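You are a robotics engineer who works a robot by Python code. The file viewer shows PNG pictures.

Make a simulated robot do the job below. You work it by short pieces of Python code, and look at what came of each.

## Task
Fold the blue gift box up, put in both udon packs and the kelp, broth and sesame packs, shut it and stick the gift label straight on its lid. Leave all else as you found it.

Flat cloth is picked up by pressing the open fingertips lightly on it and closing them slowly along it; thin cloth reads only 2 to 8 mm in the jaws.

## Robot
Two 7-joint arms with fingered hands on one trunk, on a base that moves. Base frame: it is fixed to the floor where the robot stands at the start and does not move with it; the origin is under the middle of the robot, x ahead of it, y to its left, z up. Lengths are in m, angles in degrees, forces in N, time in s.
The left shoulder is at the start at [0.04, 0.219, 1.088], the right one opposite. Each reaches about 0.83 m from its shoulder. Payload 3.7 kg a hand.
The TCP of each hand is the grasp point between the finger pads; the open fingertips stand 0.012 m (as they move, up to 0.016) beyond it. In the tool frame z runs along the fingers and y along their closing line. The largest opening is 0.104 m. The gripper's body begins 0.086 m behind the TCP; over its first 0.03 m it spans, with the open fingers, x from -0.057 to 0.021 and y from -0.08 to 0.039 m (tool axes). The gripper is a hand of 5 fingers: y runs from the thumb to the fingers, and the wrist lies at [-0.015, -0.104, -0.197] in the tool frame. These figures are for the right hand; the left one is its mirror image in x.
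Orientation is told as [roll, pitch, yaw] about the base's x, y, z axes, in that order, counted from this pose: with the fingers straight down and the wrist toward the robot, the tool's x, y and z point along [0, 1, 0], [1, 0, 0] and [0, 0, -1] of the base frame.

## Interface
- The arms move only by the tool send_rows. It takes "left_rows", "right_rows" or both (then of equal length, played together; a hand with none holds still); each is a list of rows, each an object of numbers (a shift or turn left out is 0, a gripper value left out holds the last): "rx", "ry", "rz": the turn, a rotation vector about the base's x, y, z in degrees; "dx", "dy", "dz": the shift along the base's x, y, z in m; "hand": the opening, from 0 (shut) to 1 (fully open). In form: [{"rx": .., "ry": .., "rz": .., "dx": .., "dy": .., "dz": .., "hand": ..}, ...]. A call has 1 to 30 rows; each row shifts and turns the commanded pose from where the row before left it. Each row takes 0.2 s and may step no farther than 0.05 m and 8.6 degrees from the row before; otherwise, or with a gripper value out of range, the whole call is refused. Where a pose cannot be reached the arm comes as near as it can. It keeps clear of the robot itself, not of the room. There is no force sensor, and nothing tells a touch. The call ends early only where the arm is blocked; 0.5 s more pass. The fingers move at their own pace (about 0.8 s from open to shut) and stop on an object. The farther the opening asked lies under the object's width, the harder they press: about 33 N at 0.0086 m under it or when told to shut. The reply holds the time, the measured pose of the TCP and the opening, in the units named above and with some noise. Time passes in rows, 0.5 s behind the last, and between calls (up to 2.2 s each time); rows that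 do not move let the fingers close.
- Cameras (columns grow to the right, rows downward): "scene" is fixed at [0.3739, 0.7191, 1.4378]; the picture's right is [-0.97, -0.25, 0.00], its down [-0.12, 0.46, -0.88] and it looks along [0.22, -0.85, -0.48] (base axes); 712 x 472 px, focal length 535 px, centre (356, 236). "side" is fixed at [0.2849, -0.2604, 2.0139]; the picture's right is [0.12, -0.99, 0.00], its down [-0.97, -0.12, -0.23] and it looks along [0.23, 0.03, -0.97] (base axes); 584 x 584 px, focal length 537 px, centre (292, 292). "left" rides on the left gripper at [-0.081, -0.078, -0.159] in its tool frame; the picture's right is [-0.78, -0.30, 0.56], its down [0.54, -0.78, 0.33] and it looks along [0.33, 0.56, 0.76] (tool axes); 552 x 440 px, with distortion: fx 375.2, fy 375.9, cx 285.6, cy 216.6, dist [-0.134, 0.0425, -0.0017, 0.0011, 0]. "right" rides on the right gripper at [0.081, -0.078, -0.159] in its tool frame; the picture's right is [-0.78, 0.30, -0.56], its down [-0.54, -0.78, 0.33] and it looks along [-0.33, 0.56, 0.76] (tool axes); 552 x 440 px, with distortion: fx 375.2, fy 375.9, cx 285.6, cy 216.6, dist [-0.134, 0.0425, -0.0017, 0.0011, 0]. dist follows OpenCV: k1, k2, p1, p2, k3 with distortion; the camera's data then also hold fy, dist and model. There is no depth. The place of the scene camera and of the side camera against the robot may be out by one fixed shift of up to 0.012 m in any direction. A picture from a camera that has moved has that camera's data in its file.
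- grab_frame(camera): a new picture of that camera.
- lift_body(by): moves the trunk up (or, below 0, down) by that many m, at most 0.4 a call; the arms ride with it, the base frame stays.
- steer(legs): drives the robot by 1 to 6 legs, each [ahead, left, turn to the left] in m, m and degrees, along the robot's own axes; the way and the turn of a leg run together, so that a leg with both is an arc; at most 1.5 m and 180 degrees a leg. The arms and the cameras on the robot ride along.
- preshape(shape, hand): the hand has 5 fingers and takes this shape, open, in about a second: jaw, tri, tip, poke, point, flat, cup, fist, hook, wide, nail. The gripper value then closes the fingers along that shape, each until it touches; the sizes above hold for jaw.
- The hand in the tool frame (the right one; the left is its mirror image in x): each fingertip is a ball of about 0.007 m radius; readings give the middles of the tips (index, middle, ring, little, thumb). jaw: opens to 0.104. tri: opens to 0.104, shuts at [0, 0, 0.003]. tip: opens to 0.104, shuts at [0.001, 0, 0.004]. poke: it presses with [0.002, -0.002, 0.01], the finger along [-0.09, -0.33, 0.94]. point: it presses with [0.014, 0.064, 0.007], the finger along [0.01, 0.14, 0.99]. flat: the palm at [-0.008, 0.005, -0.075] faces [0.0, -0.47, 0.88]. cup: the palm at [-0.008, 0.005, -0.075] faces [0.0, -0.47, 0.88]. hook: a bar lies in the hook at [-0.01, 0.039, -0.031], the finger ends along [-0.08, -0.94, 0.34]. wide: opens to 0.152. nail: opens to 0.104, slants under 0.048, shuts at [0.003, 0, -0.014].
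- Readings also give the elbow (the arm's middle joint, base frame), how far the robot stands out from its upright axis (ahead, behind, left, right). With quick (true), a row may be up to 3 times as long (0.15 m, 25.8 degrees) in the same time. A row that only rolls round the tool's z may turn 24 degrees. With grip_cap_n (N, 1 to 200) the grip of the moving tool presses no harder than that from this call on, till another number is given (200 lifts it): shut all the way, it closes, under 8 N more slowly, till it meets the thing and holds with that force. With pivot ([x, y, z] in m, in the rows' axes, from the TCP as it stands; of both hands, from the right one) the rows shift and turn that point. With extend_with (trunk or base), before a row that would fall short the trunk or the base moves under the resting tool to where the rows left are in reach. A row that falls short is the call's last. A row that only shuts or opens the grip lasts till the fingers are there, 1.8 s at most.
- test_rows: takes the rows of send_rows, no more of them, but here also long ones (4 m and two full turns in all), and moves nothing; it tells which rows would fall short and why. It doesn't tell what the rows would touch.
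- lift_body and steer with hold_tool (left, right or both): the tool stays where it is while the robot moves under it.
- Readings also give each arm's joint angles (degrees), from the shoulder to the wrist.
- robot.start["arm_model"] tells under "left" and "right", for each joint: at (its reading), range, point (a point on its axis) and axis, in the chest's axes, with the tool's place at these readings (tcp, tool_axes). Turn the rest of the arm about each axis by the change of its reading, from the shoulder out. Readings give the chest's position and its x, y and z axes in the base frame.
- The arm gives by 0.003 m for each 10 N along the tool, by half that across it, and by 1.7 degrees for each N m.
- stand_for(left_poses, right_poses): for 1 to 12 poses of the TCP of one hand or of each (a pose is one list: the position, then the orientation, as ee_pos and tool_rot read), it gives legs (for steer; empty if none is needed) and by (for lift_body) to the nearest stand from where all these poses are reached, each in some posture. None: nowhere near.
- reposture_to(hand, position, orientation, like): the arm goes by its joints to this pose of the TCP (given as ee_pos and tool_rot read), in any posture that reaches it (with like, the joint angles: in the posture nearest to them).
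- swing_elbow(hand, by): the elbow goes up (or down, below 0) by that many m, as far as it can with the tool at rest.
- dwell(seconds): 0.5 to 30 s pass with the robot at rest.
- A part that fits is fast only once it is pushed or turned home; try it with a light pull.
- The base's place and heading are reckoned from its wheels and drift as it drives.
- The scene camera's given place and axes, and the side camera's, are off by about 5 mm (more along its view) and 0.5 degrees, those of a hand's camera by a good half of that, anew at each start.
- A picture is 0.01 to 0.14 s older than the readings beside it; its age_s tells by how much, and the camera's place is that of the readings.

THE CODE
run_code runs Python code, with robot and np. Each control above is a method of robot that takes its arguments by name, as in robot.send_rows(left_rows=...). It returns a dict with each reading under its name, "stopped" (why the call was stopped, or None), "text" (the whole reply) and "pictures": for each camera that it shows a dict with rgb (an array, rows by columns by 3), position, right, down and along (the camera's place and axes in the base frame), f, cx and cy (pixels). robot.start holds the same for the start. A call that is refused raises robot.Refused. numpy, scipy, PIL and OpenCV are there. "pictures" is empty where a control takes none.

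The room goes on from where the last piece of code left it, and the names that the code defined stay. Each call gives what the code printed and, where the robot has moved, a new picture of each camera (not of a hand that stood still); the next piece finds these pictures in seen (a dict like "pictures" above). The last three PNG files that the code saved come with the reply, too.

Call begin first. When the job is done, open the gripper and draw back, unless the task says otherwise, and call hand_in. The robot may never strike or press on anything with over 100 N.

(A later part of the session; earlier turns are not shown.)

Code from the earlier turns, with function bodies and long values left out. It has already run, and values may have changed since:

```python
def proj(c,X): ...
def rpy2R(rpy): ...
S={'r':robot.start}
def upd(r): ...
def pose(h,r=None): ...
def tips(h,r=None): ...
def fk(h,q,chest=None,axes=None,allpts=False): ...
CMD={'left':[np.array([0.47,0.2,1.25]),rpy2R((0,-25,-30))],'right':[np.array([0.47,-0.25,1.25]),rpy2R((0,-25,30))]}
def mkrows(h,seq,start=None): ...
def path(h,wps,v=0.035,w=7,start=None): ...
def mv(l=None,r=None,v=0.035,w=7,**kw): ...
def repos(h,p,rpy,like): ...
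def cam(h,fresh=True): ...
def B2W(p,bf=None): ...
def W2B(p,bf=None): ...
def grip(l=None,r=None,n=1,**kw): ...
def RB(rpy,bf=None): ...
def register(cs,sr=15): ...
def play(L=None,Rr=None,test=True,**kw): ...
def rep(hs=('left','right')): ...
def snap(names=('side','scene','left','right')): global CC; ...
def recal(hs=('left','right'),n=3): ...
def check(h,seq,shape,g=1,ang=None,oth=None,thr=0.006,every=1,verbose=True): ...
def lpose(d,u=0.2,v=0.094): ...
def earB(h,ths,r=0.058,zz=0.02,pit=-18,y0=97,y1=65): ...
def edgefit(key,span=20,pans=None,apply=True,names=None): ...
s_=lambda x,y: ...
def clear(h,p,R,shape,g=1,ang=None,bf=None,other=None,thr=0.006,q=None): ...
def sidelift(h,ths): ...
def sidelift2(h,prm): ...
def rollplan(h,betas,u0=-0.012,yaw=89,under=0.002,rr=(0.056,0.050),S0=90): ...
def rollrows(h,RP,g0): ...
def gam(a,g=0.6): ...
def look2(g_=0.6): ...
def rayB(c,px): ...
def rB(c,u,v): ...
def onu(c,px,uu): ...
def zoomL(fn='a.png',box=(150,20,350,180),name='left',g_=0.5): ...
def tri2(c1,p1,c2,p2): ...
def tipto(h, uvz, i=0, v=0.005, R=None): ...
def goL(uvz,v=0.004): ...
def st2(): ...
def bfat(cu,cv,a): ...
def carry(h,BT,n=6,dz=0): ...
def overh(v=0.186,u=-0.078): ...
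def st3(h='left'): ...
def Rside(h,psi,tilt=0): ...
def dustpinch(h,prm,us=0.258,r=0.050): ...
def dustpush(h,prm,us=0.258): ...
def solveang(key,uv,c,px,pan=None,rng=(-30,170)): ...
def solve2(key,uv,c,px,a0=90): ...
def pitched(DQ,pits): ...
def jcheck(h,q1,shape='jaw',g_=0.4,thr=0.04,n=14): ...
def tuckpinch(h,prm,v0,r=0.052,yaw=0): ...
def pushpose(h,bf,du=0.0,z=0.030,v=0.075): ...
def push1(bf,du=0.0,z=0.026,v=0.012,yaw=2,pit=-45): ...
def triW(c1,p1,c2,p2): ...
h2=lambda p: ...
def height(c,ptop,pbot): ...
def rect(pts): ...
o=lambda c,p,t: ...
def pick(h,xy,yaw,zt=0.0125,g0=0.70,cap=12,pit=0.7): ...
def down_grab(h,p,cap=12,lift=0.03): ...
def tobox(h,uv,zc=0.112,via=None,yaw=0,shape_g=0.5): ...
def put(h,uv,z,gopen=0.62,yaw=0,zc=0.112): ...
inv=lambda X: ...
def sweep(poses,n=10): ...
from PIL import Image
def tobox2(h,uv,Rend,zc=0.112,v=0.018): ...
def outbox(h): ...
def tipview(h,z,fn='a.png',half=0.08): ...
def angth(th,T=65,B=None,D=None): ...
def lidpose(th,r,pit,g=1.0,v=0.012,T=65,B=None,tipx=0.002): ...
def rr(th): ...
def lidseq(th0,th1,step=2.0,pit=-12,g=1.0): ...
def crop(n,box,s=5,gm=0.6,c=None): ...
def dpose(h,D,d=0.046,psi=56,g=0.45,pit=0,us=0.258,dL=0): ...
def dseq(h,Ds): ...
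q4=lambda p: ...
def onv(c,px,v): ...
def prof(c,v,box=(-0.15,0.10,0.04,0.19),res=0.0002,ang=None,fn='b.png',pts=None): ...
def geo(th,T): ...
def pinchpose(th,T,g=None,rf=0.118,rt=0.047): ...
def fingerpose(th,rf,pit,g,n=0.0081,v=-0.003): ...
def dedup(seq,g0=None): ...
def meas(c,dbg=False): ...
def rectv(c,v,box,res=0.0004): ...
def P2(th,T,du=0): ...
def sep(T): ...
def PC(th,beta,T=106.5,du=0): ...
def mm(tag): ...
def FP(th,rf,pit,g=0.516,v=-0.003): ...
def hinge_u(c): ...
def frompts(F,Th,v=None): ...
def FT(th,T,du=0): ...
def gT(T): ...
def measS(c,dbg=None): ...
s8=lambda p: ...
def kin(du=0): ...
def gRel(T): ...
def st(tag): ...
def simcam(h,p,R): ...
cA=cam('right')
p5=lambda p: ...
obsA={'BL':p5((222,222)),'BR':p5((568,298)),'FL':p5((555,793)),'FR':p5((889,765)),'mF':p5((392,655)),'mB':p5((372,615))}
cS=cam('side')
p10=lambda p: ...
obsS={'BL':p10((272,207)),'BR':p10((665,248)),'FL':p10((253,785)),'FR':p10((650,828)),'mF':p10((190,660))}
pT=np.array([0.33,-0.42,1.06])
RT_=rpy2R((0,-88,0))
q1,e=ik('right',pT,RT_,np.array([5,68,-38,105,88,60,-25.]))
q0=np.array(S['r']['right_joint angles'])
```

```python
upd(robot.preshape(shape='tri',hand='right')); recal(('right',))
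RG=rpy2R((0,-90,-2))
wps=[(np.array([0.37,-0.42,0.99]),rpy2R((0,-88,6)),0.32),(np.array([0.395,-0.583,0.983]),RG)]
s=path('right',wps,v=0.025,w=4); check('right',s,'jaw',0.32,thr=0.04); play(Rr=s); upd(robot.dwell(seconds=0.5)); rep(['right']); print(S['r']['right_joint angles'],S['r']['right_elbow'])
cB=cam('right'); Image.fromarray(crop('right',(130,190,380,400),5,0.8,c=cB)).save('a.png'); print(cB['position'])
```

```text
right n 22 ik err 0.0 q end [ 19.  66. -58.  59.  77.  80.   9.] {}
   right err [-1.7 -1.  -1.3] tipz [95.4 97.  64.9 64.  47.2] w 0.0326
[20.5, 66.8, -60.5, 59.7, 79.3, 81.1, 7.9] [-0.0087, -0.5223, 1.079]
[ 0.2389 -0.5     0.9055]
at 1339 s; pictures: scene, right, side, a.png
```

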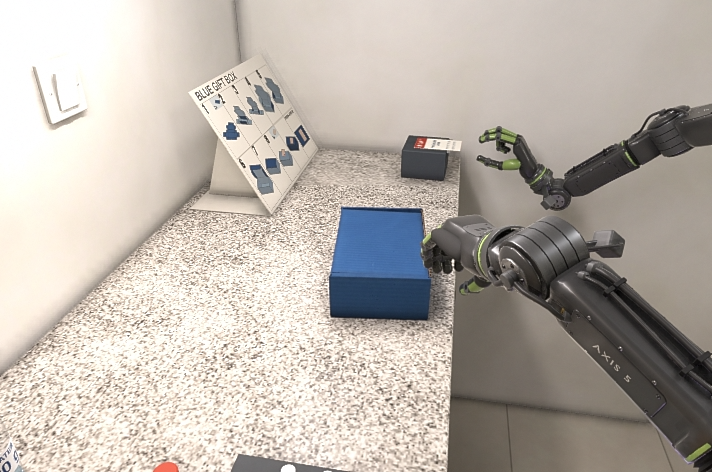

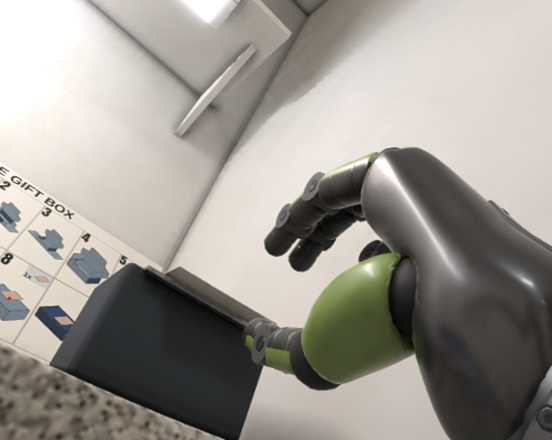

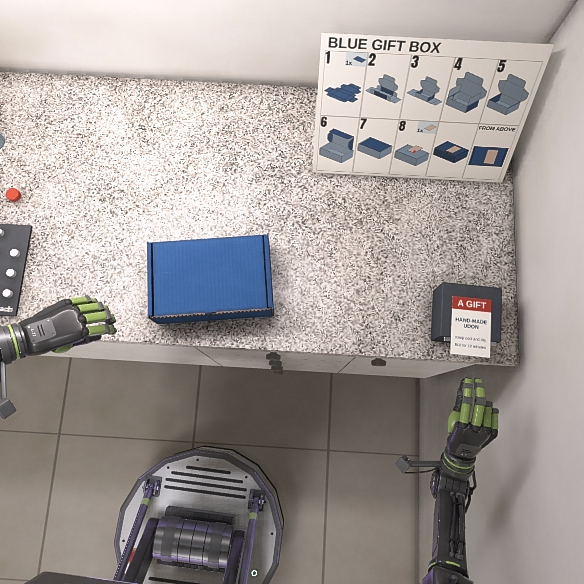

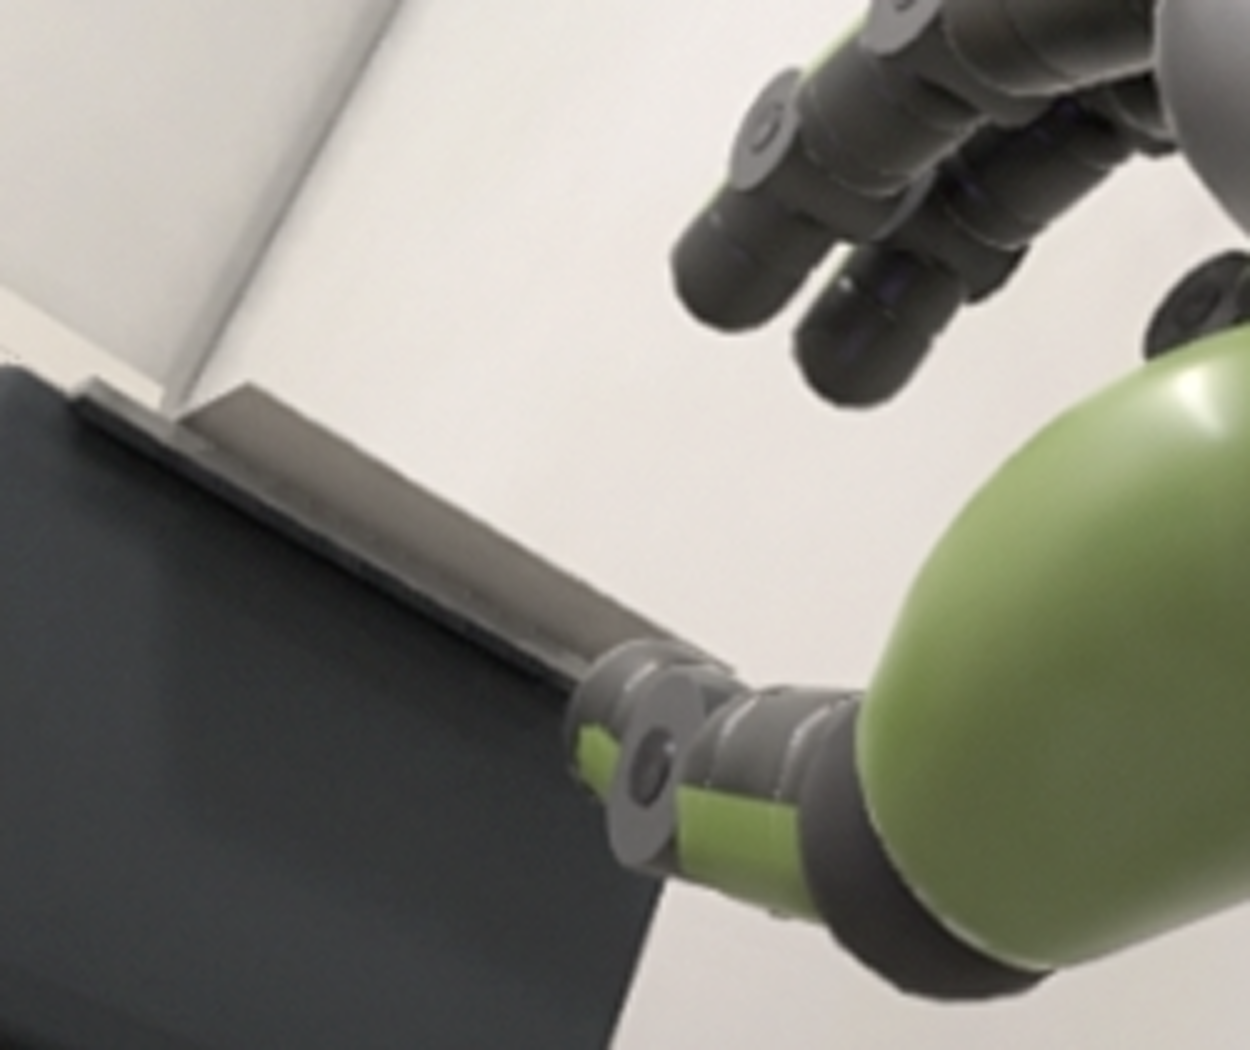

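```python
pb5=lambda p:(130+p[0]/5-0.5,190+p[1]/5-0.5)
obsB={'FL':pb5((248,383)),'FR':pb5((737,671)),'mF':pb5((96,378))}
for k in obsB: print(k,triW(cA,obsA[k],cB,obsB[k]),triW(cS,obsS[k],cB,obsB[k]))
print(tips('right').round(4))
# check the hand camera against its own fingertips
print(proj(cB,tips('right')[[0,1]]).round(1),pb5((735,268)),pb5((857,345)))
```

```text
FL (array([ 0.445 , -0.5457,  0.9836]), 0.0019) (array([ 0.4469, -0.5475,  0.9852]), 0.0011)
FR (array([ 0.4476, -0.6215,  0.9838]), 0.0021) (array([ 0.4491, -0.6238,  0.9854]), 0.0007)
mF (array([ 0.4694, -0.5332,  0.9828]), 0.0035) (array([ 0.4695, -0.5346,  0.984 ]), 0.0)
[[ 0.3976 -0.5751  1.0049]
 [ 0.3968 -0.5938  1.0065]
 [ 0.337  -0.607   0.9744]
 [ 0.33   -0.6182  0.9735]
 [ 0.3969 -0.5846  0.9567]]
[[273.4 241.4]
 [300.9 256.2]] (276.5, 243.1) (300.9, 258.5)
at 1339 s; pictures: none, as the robot has not moved
```

```python
e=pose('right')[0]-CMD['right'][0]
pG=np.array([0.4545,-0.5845,0.9848])
mv(r=[(pG+[-0.03,0,0]-e,RG),(pG+[-0.008,0,0]-e,RG)],v=0.008); upd(robot.dwell(seconds=0.5)); e=pose('right')[0]-CMD['right'][0]
mv(r=[(pG-e,RG)],v=0.003); grip(r=0.14,n=2); upd(robot.dwell(seconds=0.5)); print(pose('right')[0],tips('right')[[0,1,4]].round(4),S['r']['right_tool_rot'])
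cC=cam('right'); Image.fromarray(crop('right',(160,190,380,380),5,0.8,c=cC)).save('a.png')
Image.fromarray(np.hstack([crop('scene',(420,115,510,185),9,0.8,c=cam('scene')),crop('side',(440,320,505,390),9,0.9,c=cam('side'))])).save('b.png')
```

```text
[ 0.4544 -0.5851  0.9848] [[ 0.4586 -0.5771  0.999 ]
 [ 0.4581 -0.5944  0.9987]
 [ 0.4577 -0.5853  0.9689]] [163.6, -89.9, -165.9]
at 1344 s; pictures: scene, right, side, a.png, b.png
```

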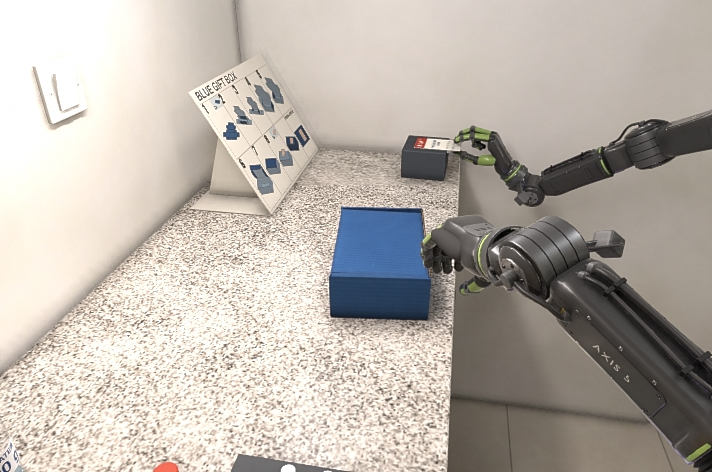

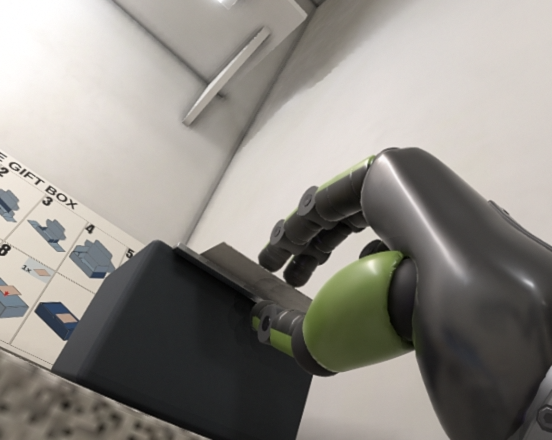

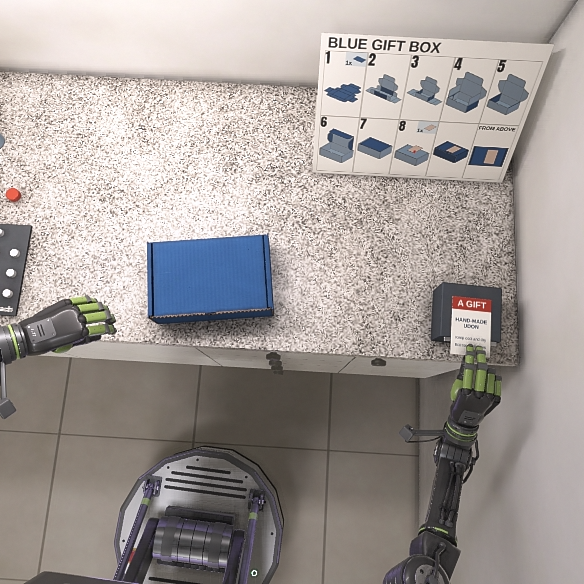

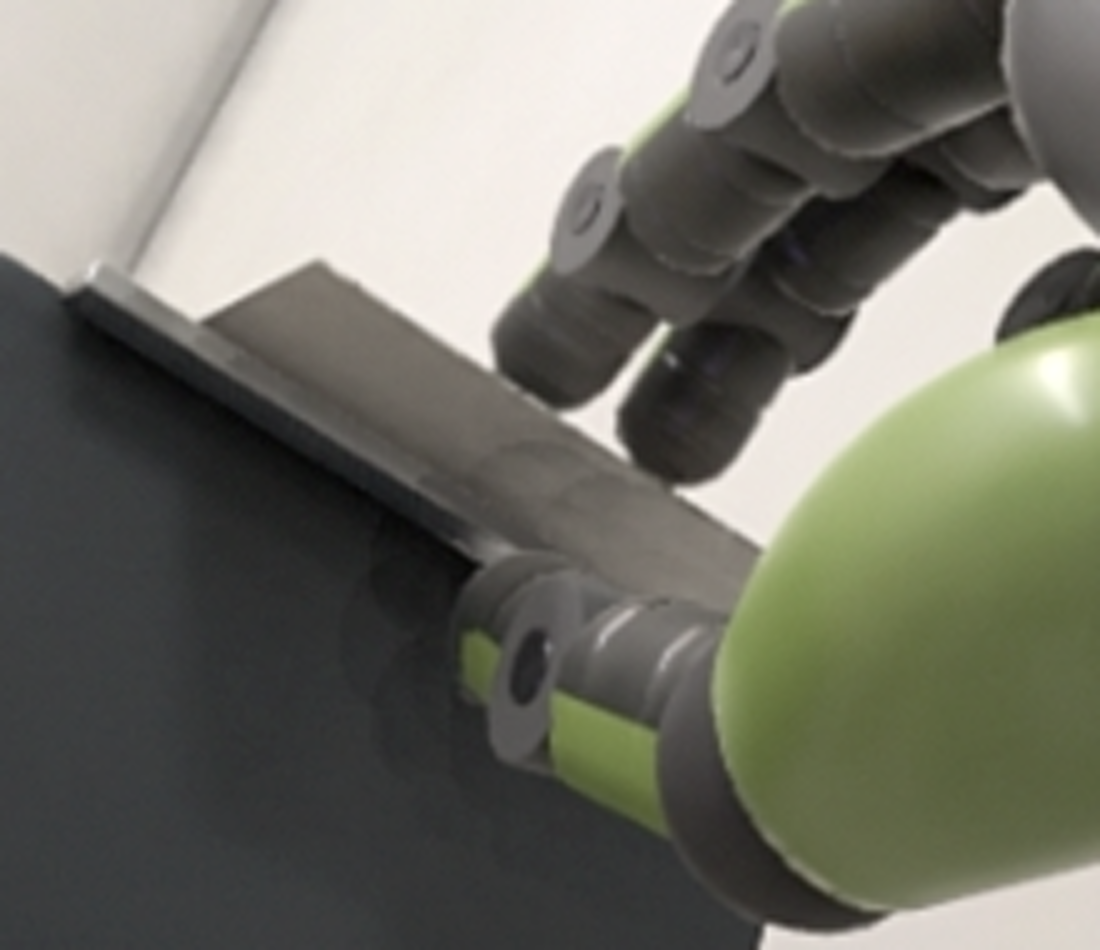

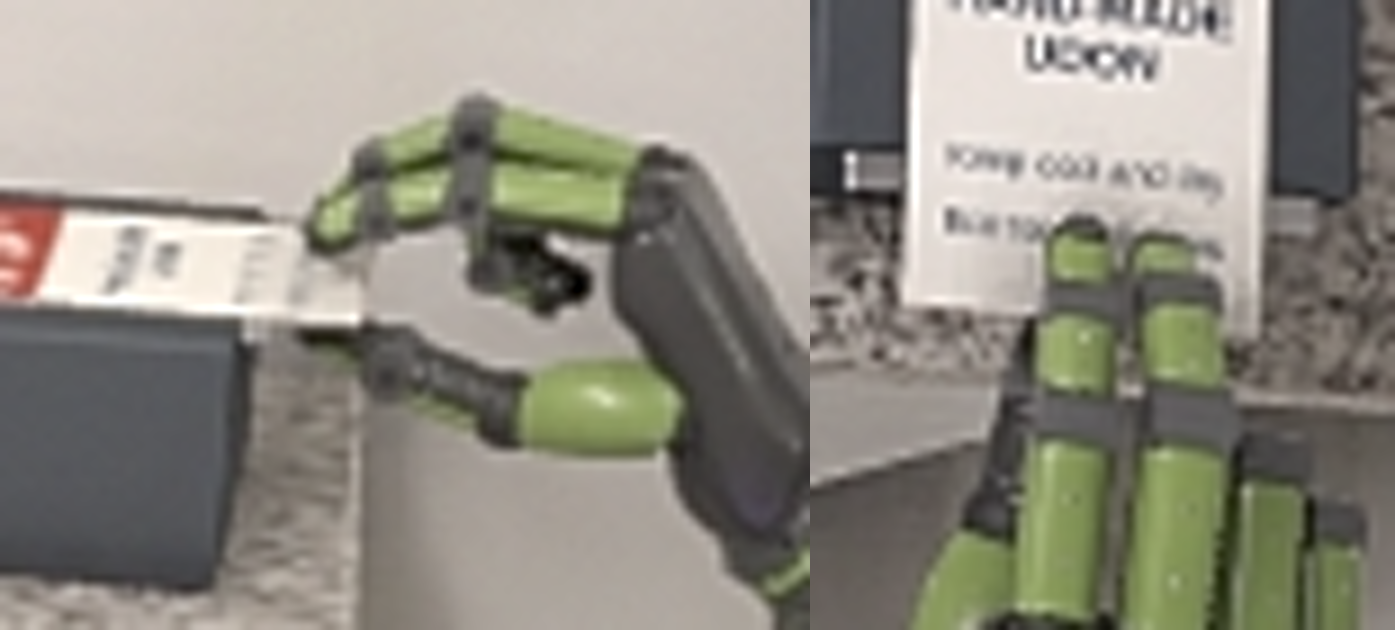

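```python
grip(r=0.0,n=2,grip_cap_n=15); upd(robot.dwell(seconds=1.0)); print(S['r']['right_gripper_width'],S['r']['right_fingertips'],pose('right')[0],tips('right')[[0,1,4]].round(4))
cC=cam('right'); Image.fromarray(crop('right',(160,190,380,380),5,0.8,c=cC)).save('a.png')
Image.fromarray(np.hstack([crop('scene',(395,115,495,185),8,0.8,c=cam('scene')),crop('side',(430,280,510,373),6,0.9,c=cam('side'))[:560].copy().repeat(1,0)[:558].tolist() and np.pad(crop('side',(430,280,510,373),6,0.9,c=cam('side')),((0,2),(0,0),(0,0)))])).save('b.png')
```

```text
0.0001 [[0.0084, 0.0053, 0.0034], [-0.0076, 0.0055, 0.003], [-0.0253, -0.0063, -0.0649], [-0.0372, -0.0058, -0.0702], [0.0, -0.0054, 0.0019]] [ 0.455  -0.5847  0.9858] [[ 0.4587 -0.5764  0.9911]
 [ 0.4577 -0.5924  0.9913]
 [ 0.4569 -0.5848  0.9804]]
at 1347 s; pictures: scene, right, side, a.png, b.png
```

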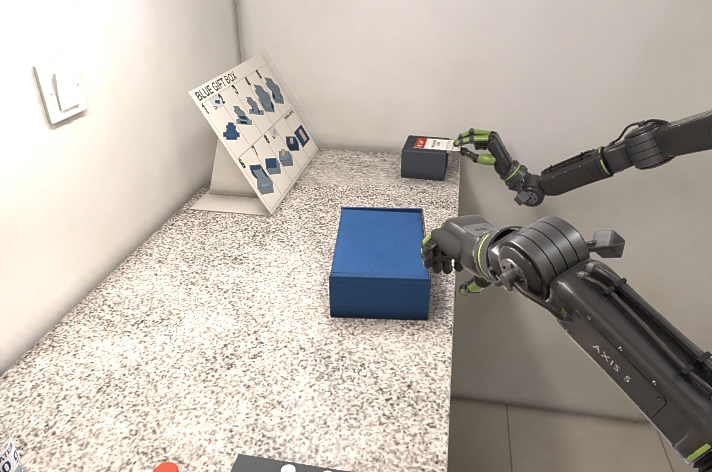

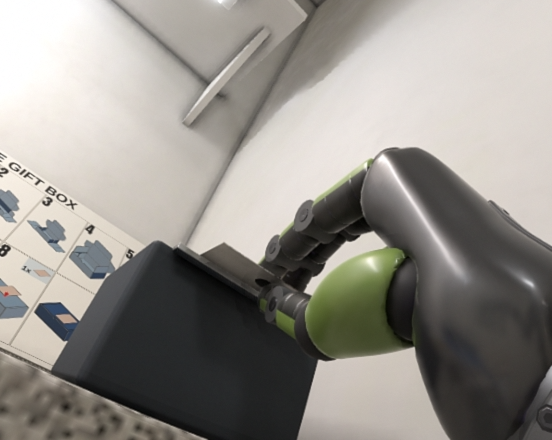

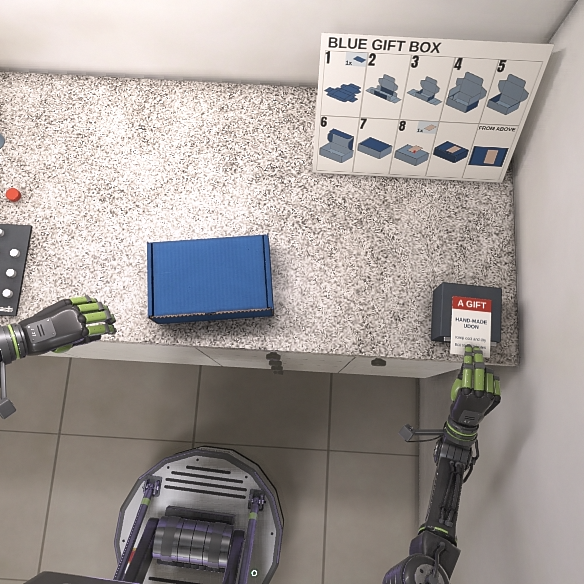

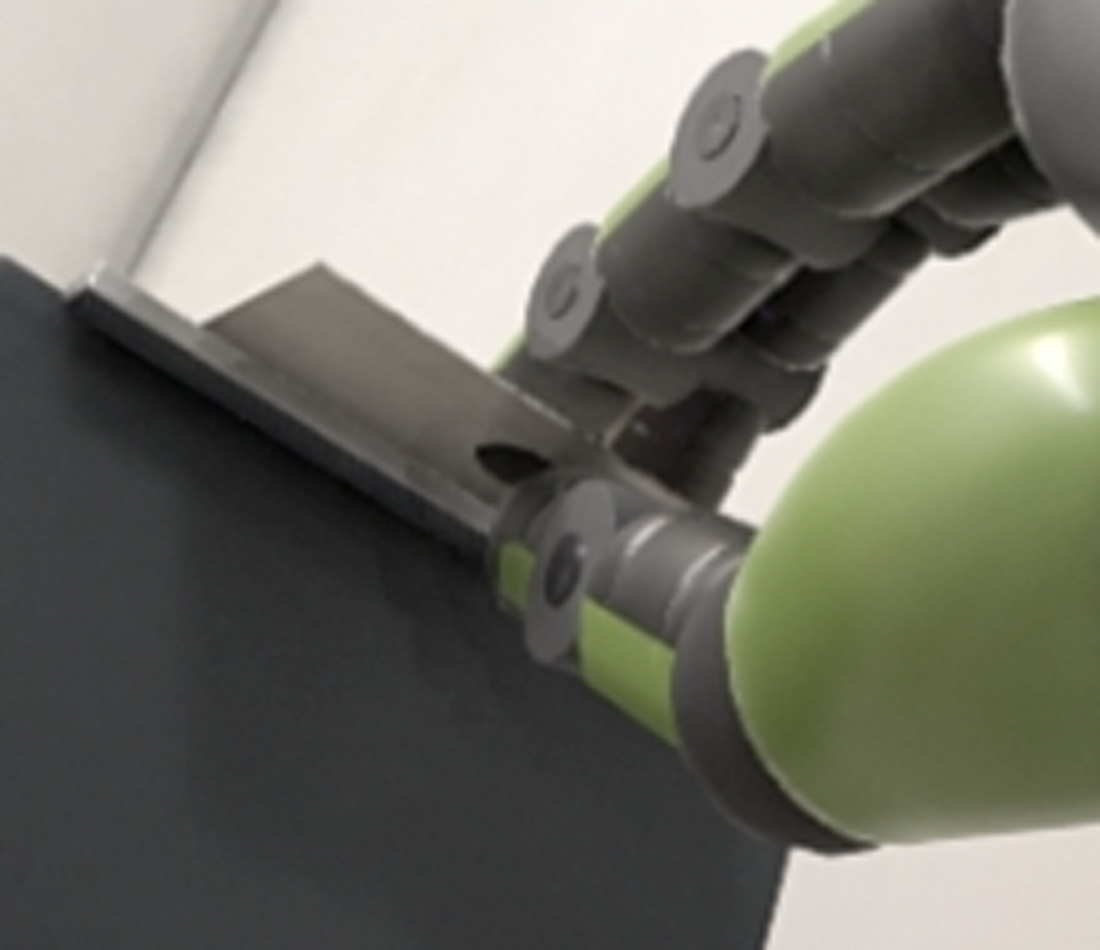

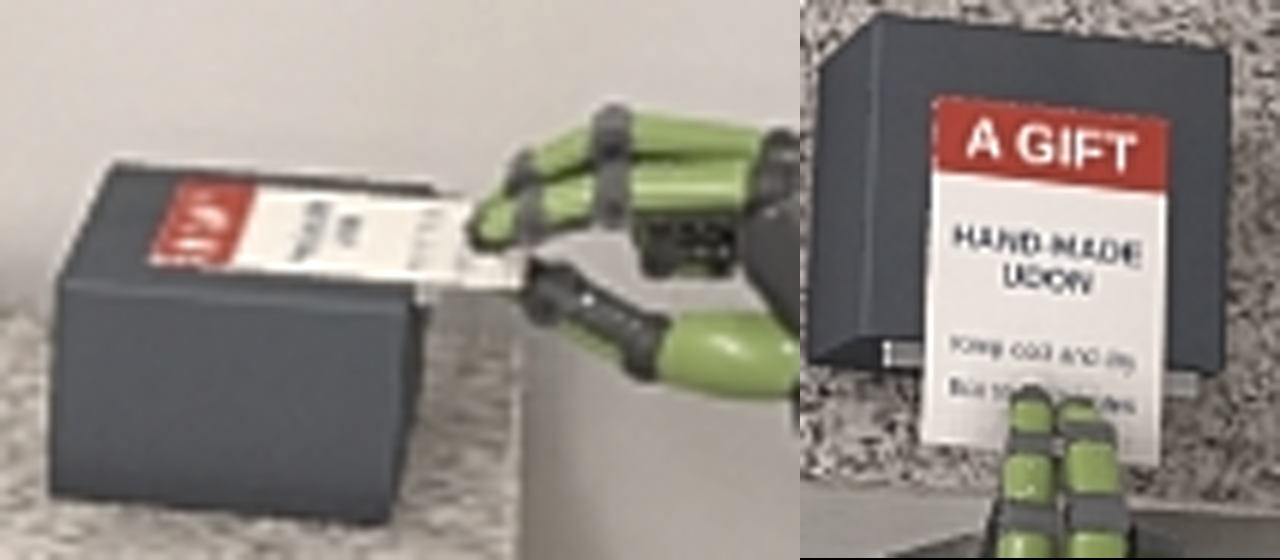

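```python
def lablook():
    cC=cam('right'); a=crop('right',(130,170,380,380),4,0.8,c=cC); Image.fromarray(a).save('a.png')
    Image.fromarray(np.hstack([crop('scene',(395,105,505,185),7,0.8,c=cam('scene')),crop('side',(425,275,515,387),5,0.9,c=cam('side'))])).save('b.png')
    print(S['r']['right_fingertips'][0],S['r']['right_fingertips'][4],((pose('right')[0]-CMD['right'][0])*1000).round(1)); return cC
p_=CMD['right'][0].copy()
mv(r=[(p_+[-0.010,-0.0003,0.003],None)],v=0.002); lablook();
```

```text
[0.0104, 0.0048, 0.0039] [0.0001, -0.0044, 0.0022] [-1.2  0.8  0. ]
at 1348 s; pictures: scene, right, side, a.png, b.png
```

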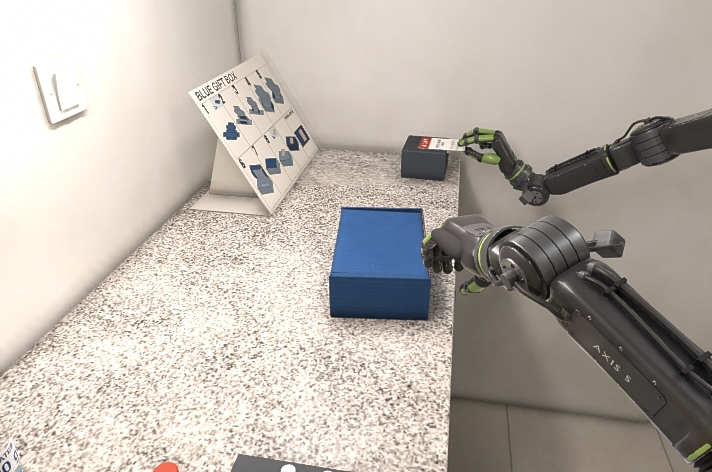

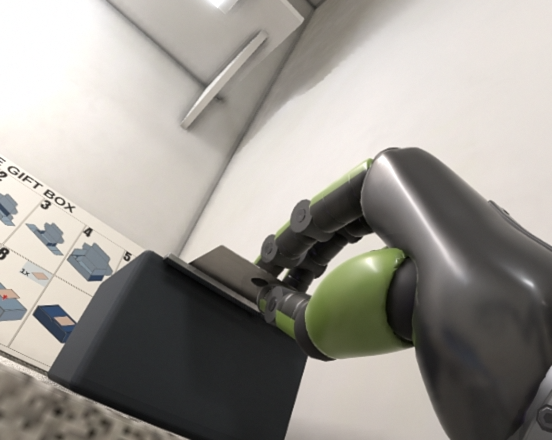

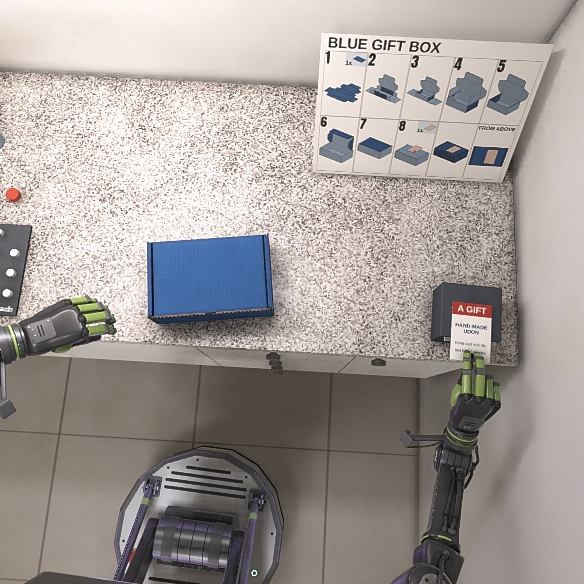

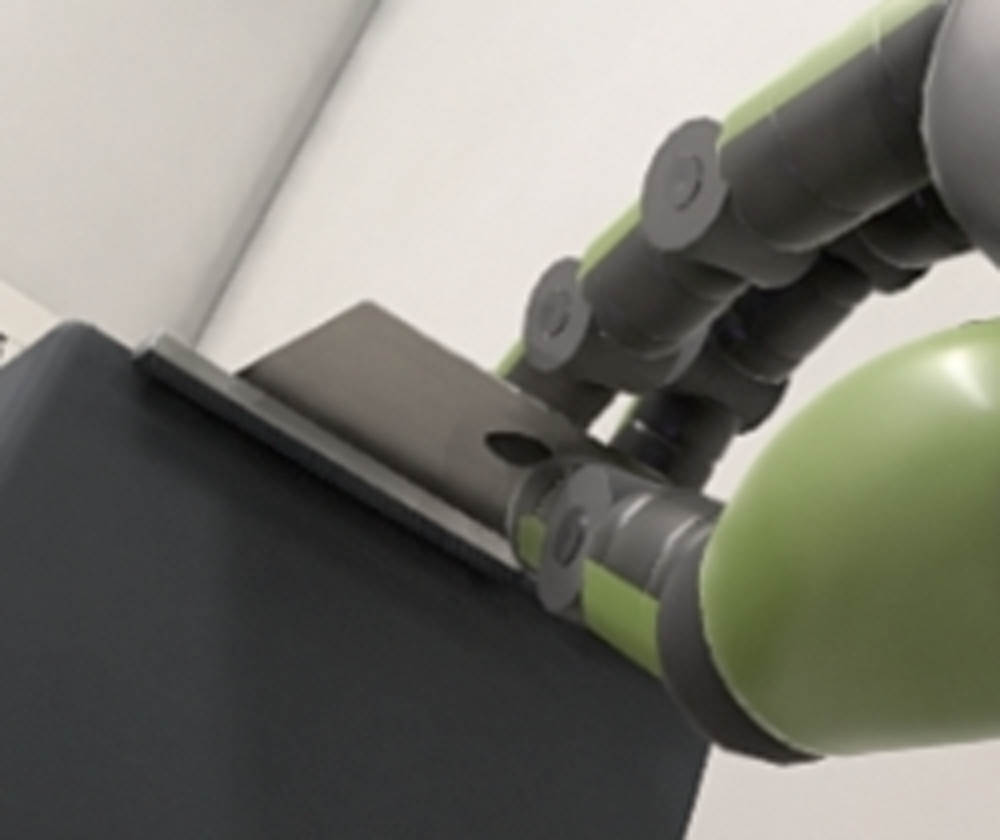

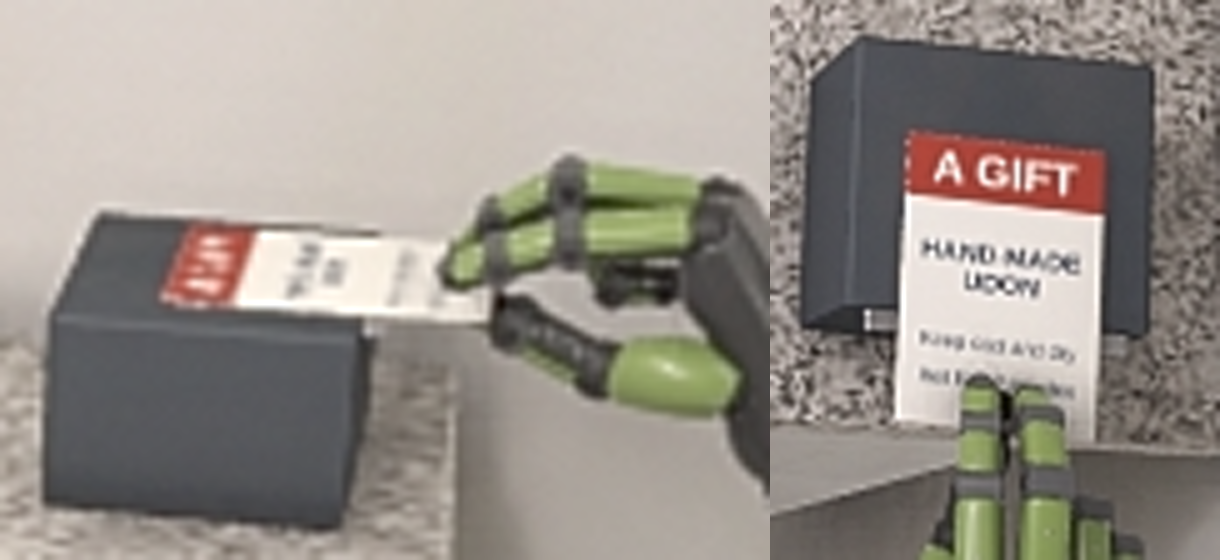

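```python
p_=CMD['right'][0].copy()
mv(r=[(p_+[0.002,0,0.02],None)],v=0.004,grip_cap_n=7)
for i in range(4):
    r=upd(robot.dwell(seconds=1.0)); print(r['right_fingertips'][:2],r['right_fingertips'][4])
cL=lablook();
```

```text
[[0.0091, 0.0053, 0.004], [-0.0085, 0.0045, 0.0039]] [0.0, -0.0061, 0.0022]
[[0.0087, 0.004, 0.0045], [-0.0085, 0.0045, 0.0039]] [0.0, -0.0061, 0.0022]
[[0.0079, 0.0051, 0.0038], [-0.0085, 0.0045, 0.0039]] [0.0, -0.0061, 0.0022]
[[0.0079, 0.0051, 0.0038], [-0.0085, 0.0045, 0.0039]] [0.0, -0.0061, 0.0022]
[0.0079, 0.0051, 0.0038] [0.0, -0.0061, 0.0022] [-1.7  1.  -0.3]
at 1354 s; pictures: scene, right, side, a.png, b.png
```

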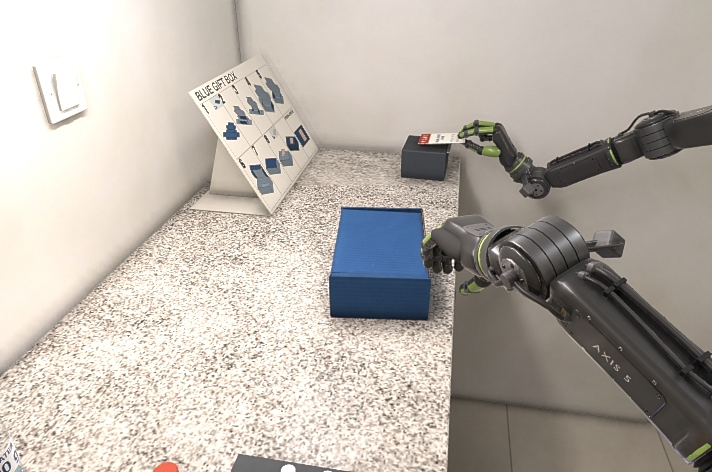

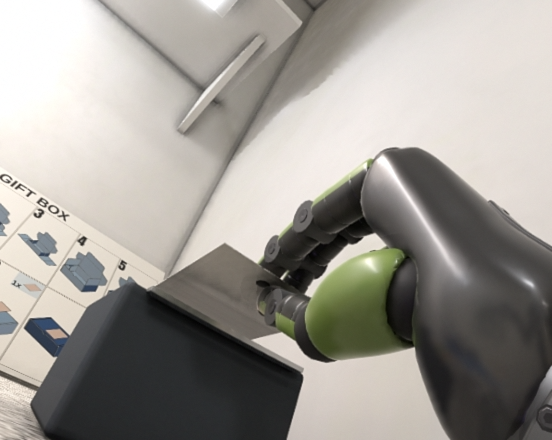

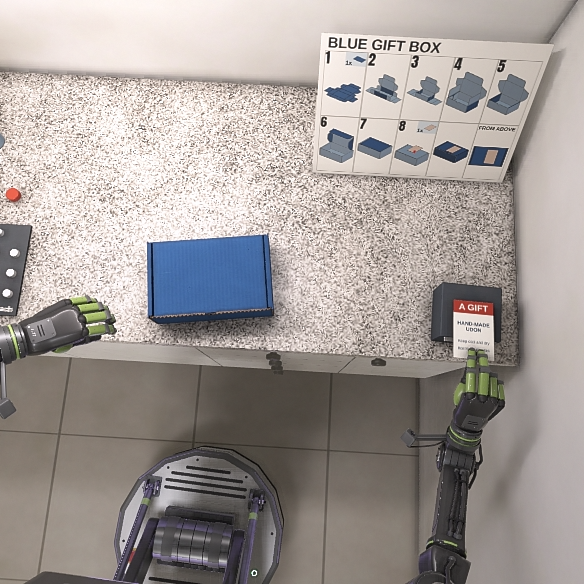

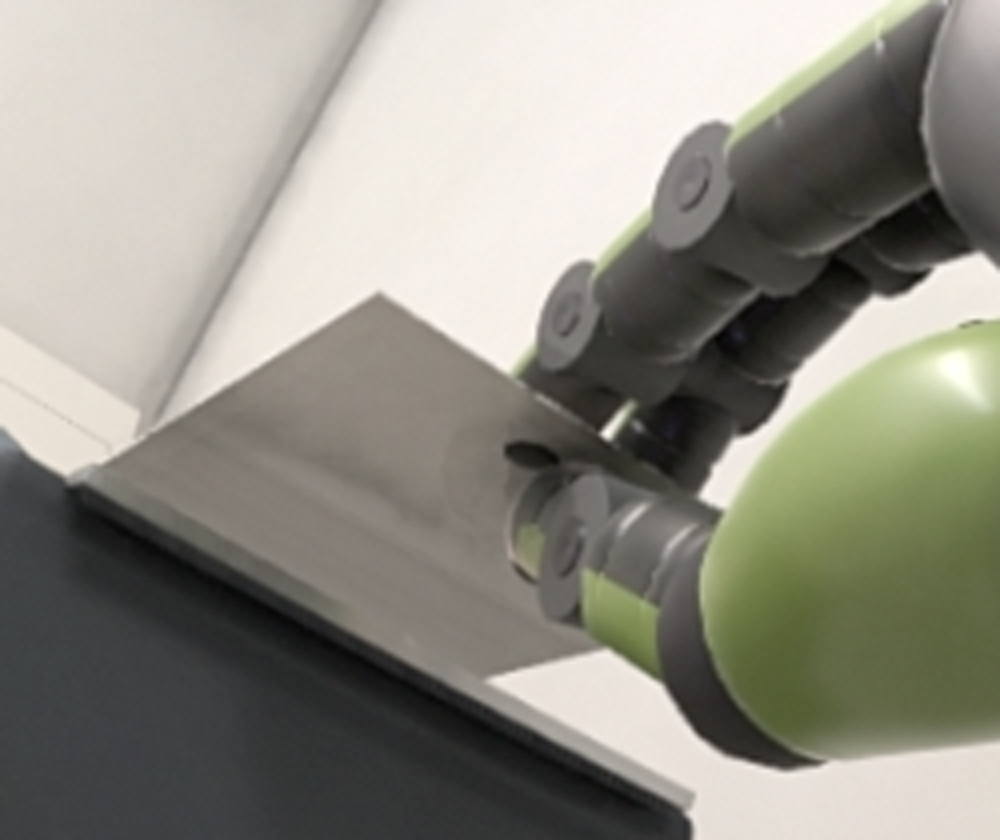

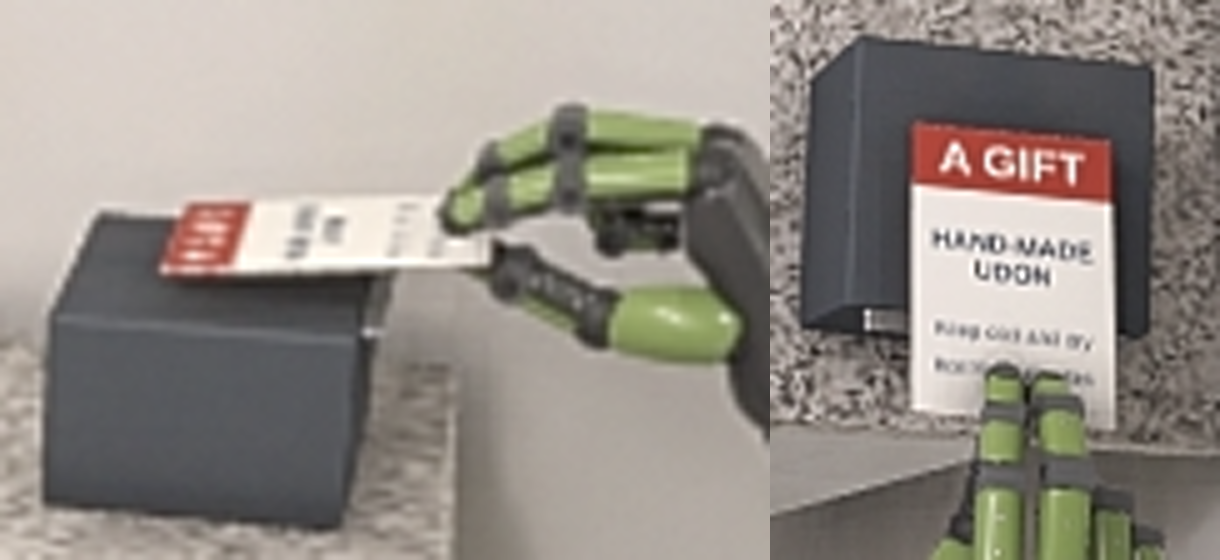

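```python
wps=[(np.array([0.452,-0.56,1.035]),RG),(np.array([0.47,-0.33,1.05]),rpy2R((0,-84,3))),(B2W((-0.047,0,0.15)),RB((0,-80,-5)))]
s=path('right',wps,v=0.016,w=2); check('right',s,'jaw',0.0,thr=0.04); play(Rr=s); upd(robot.dwell(seconds=0.5))
print(S['r']['right_joint angles'],S['r']['right_elbow'],S['r']['right_fingertips'],W2B(pose('left')[0]))
sweep([(-0.04,-0.018,0.6)])
```

```text
right n 35 ik err 0.0 q end [ 39.  26. -64.  98. 105.  55. -75.] {'!dispenser': (7.0, 'th1', 0)}
[38.1, 26.2, -62.8, 98.8, 104.7, 54.9, -75.5] [0.1195, -0.3609, 0.9858] [[0.0076, 0.0046, 0.0039], [-0.0085, 0.0045, 0.0039], [-0.0246, -0.0044, -0.0668], [-0.0366, -0.0062, -0.0706], [-0.0005, -0.0071, 0.0029]] [-0.1062  0.1987  0.1309]
{('left', 'F'): (0.067, [-0.08, -0.02, 0.6]), ('left', 'Sl'): (0.06, [-0.04, -0.02, 0.6]), ('right', 'L'): (0.023, [-0.04, -0.02, 0.6]), ('right', 'T'): (0.023, [-0.04, -0.02, 0.6]), ('right', 'F'): (0.022, [-0.04, -0.02, 0.6]), ('left', 'L'): (0.068, [-0.04, -0.02, 0.6]), ('left', 'T'): (0.076, [-0.07, -0.02, 0.6]), ('left', 'Dl'): (0.068, [-0.04, -0.02, 0.6]), ('right', 'counter'): (0.049, [-0.04, -0.02, 0.6]), ('right', 'Dl'): (0.052, [-0.04, -0.02, 0.6]), ('right', 'Sl'): (0.049, [-0.04, -0.02, 0.6]), ('right', 'Dr'): (0.074, [-0.04, -0.02, 0.6]), ('right', 'Sr'): (0.08, [-0.04, -0.02, 0.6])}
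at 1363 s; pictures: scene, right, side
```

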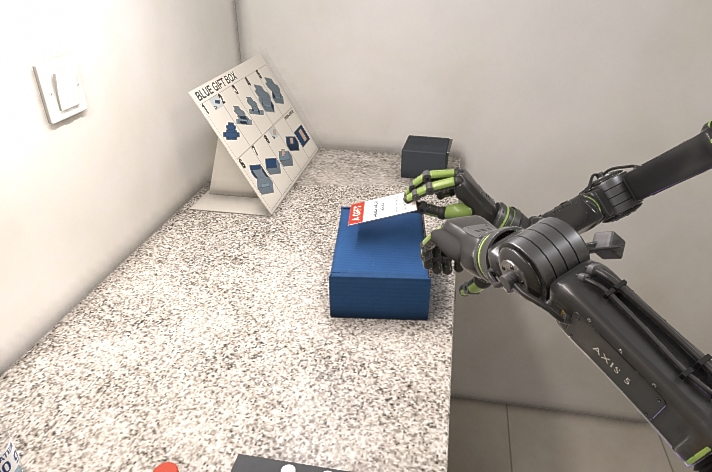

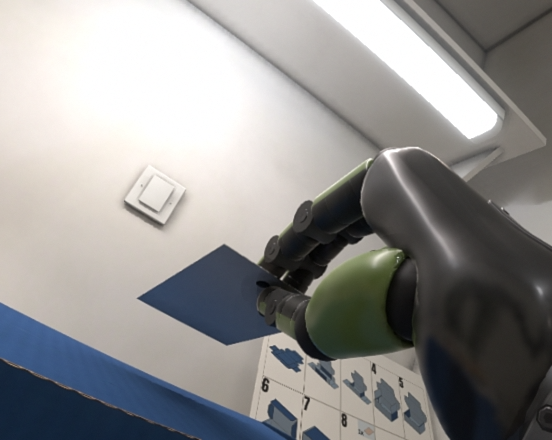

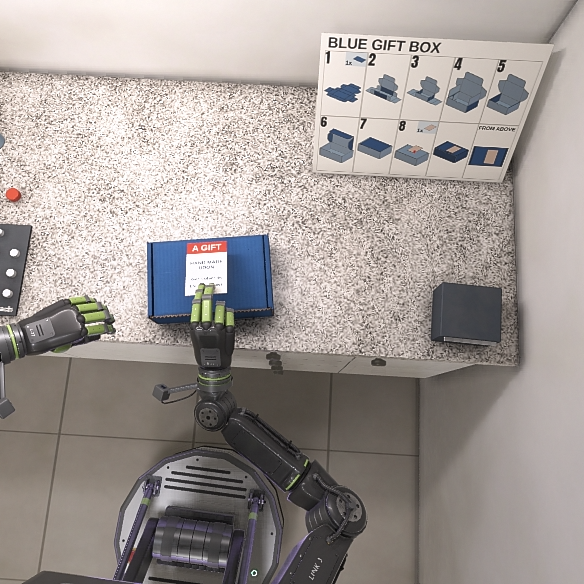

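```python
r=upd(robot.steer(legs=[[0.075,0,0]],hold_tool='right')); print(r['robot x, y, heading'],r['stopped']); recal()
pl=B2W((0.045,0.125,0.125)); Rl=RB((0,-18,-88))
sL=path('left',[(B2W((0.01,0.17,0.135)),RB((0,-22,-78))),(pl,Rl)],v=0.025,w=5); check('left',sL,'jaw',0.2,thr=0.03); play(L=sL); upd(robot.dwell(seconds=0.5))
register([cam('left'),cam('left')],sr=14); snap()
Image.fromarray(crop('left',(150,0,552,330),3,0.8)).save('a.png')
Image.fromarray(crop('side',(135,225,285,335),9,0.8)).save('b.png')
Image.fromarray(crop('right',(110,210,340,370),5,0.8)).save('c.png')
```

```text
[-0.0341, -0.0238, 0.6] None
left n 5 ik err 0.0 q end [ 68.  29. -50.  69. 101. -69. -49.] {}
n 209 res mm 0.45 x [0.0021 0.0067 0.0089]
shift at box mm [4.5 6.1 0. ]
at 1369 s; pictures: scene, left, side, a.png, b.png, c.png
```

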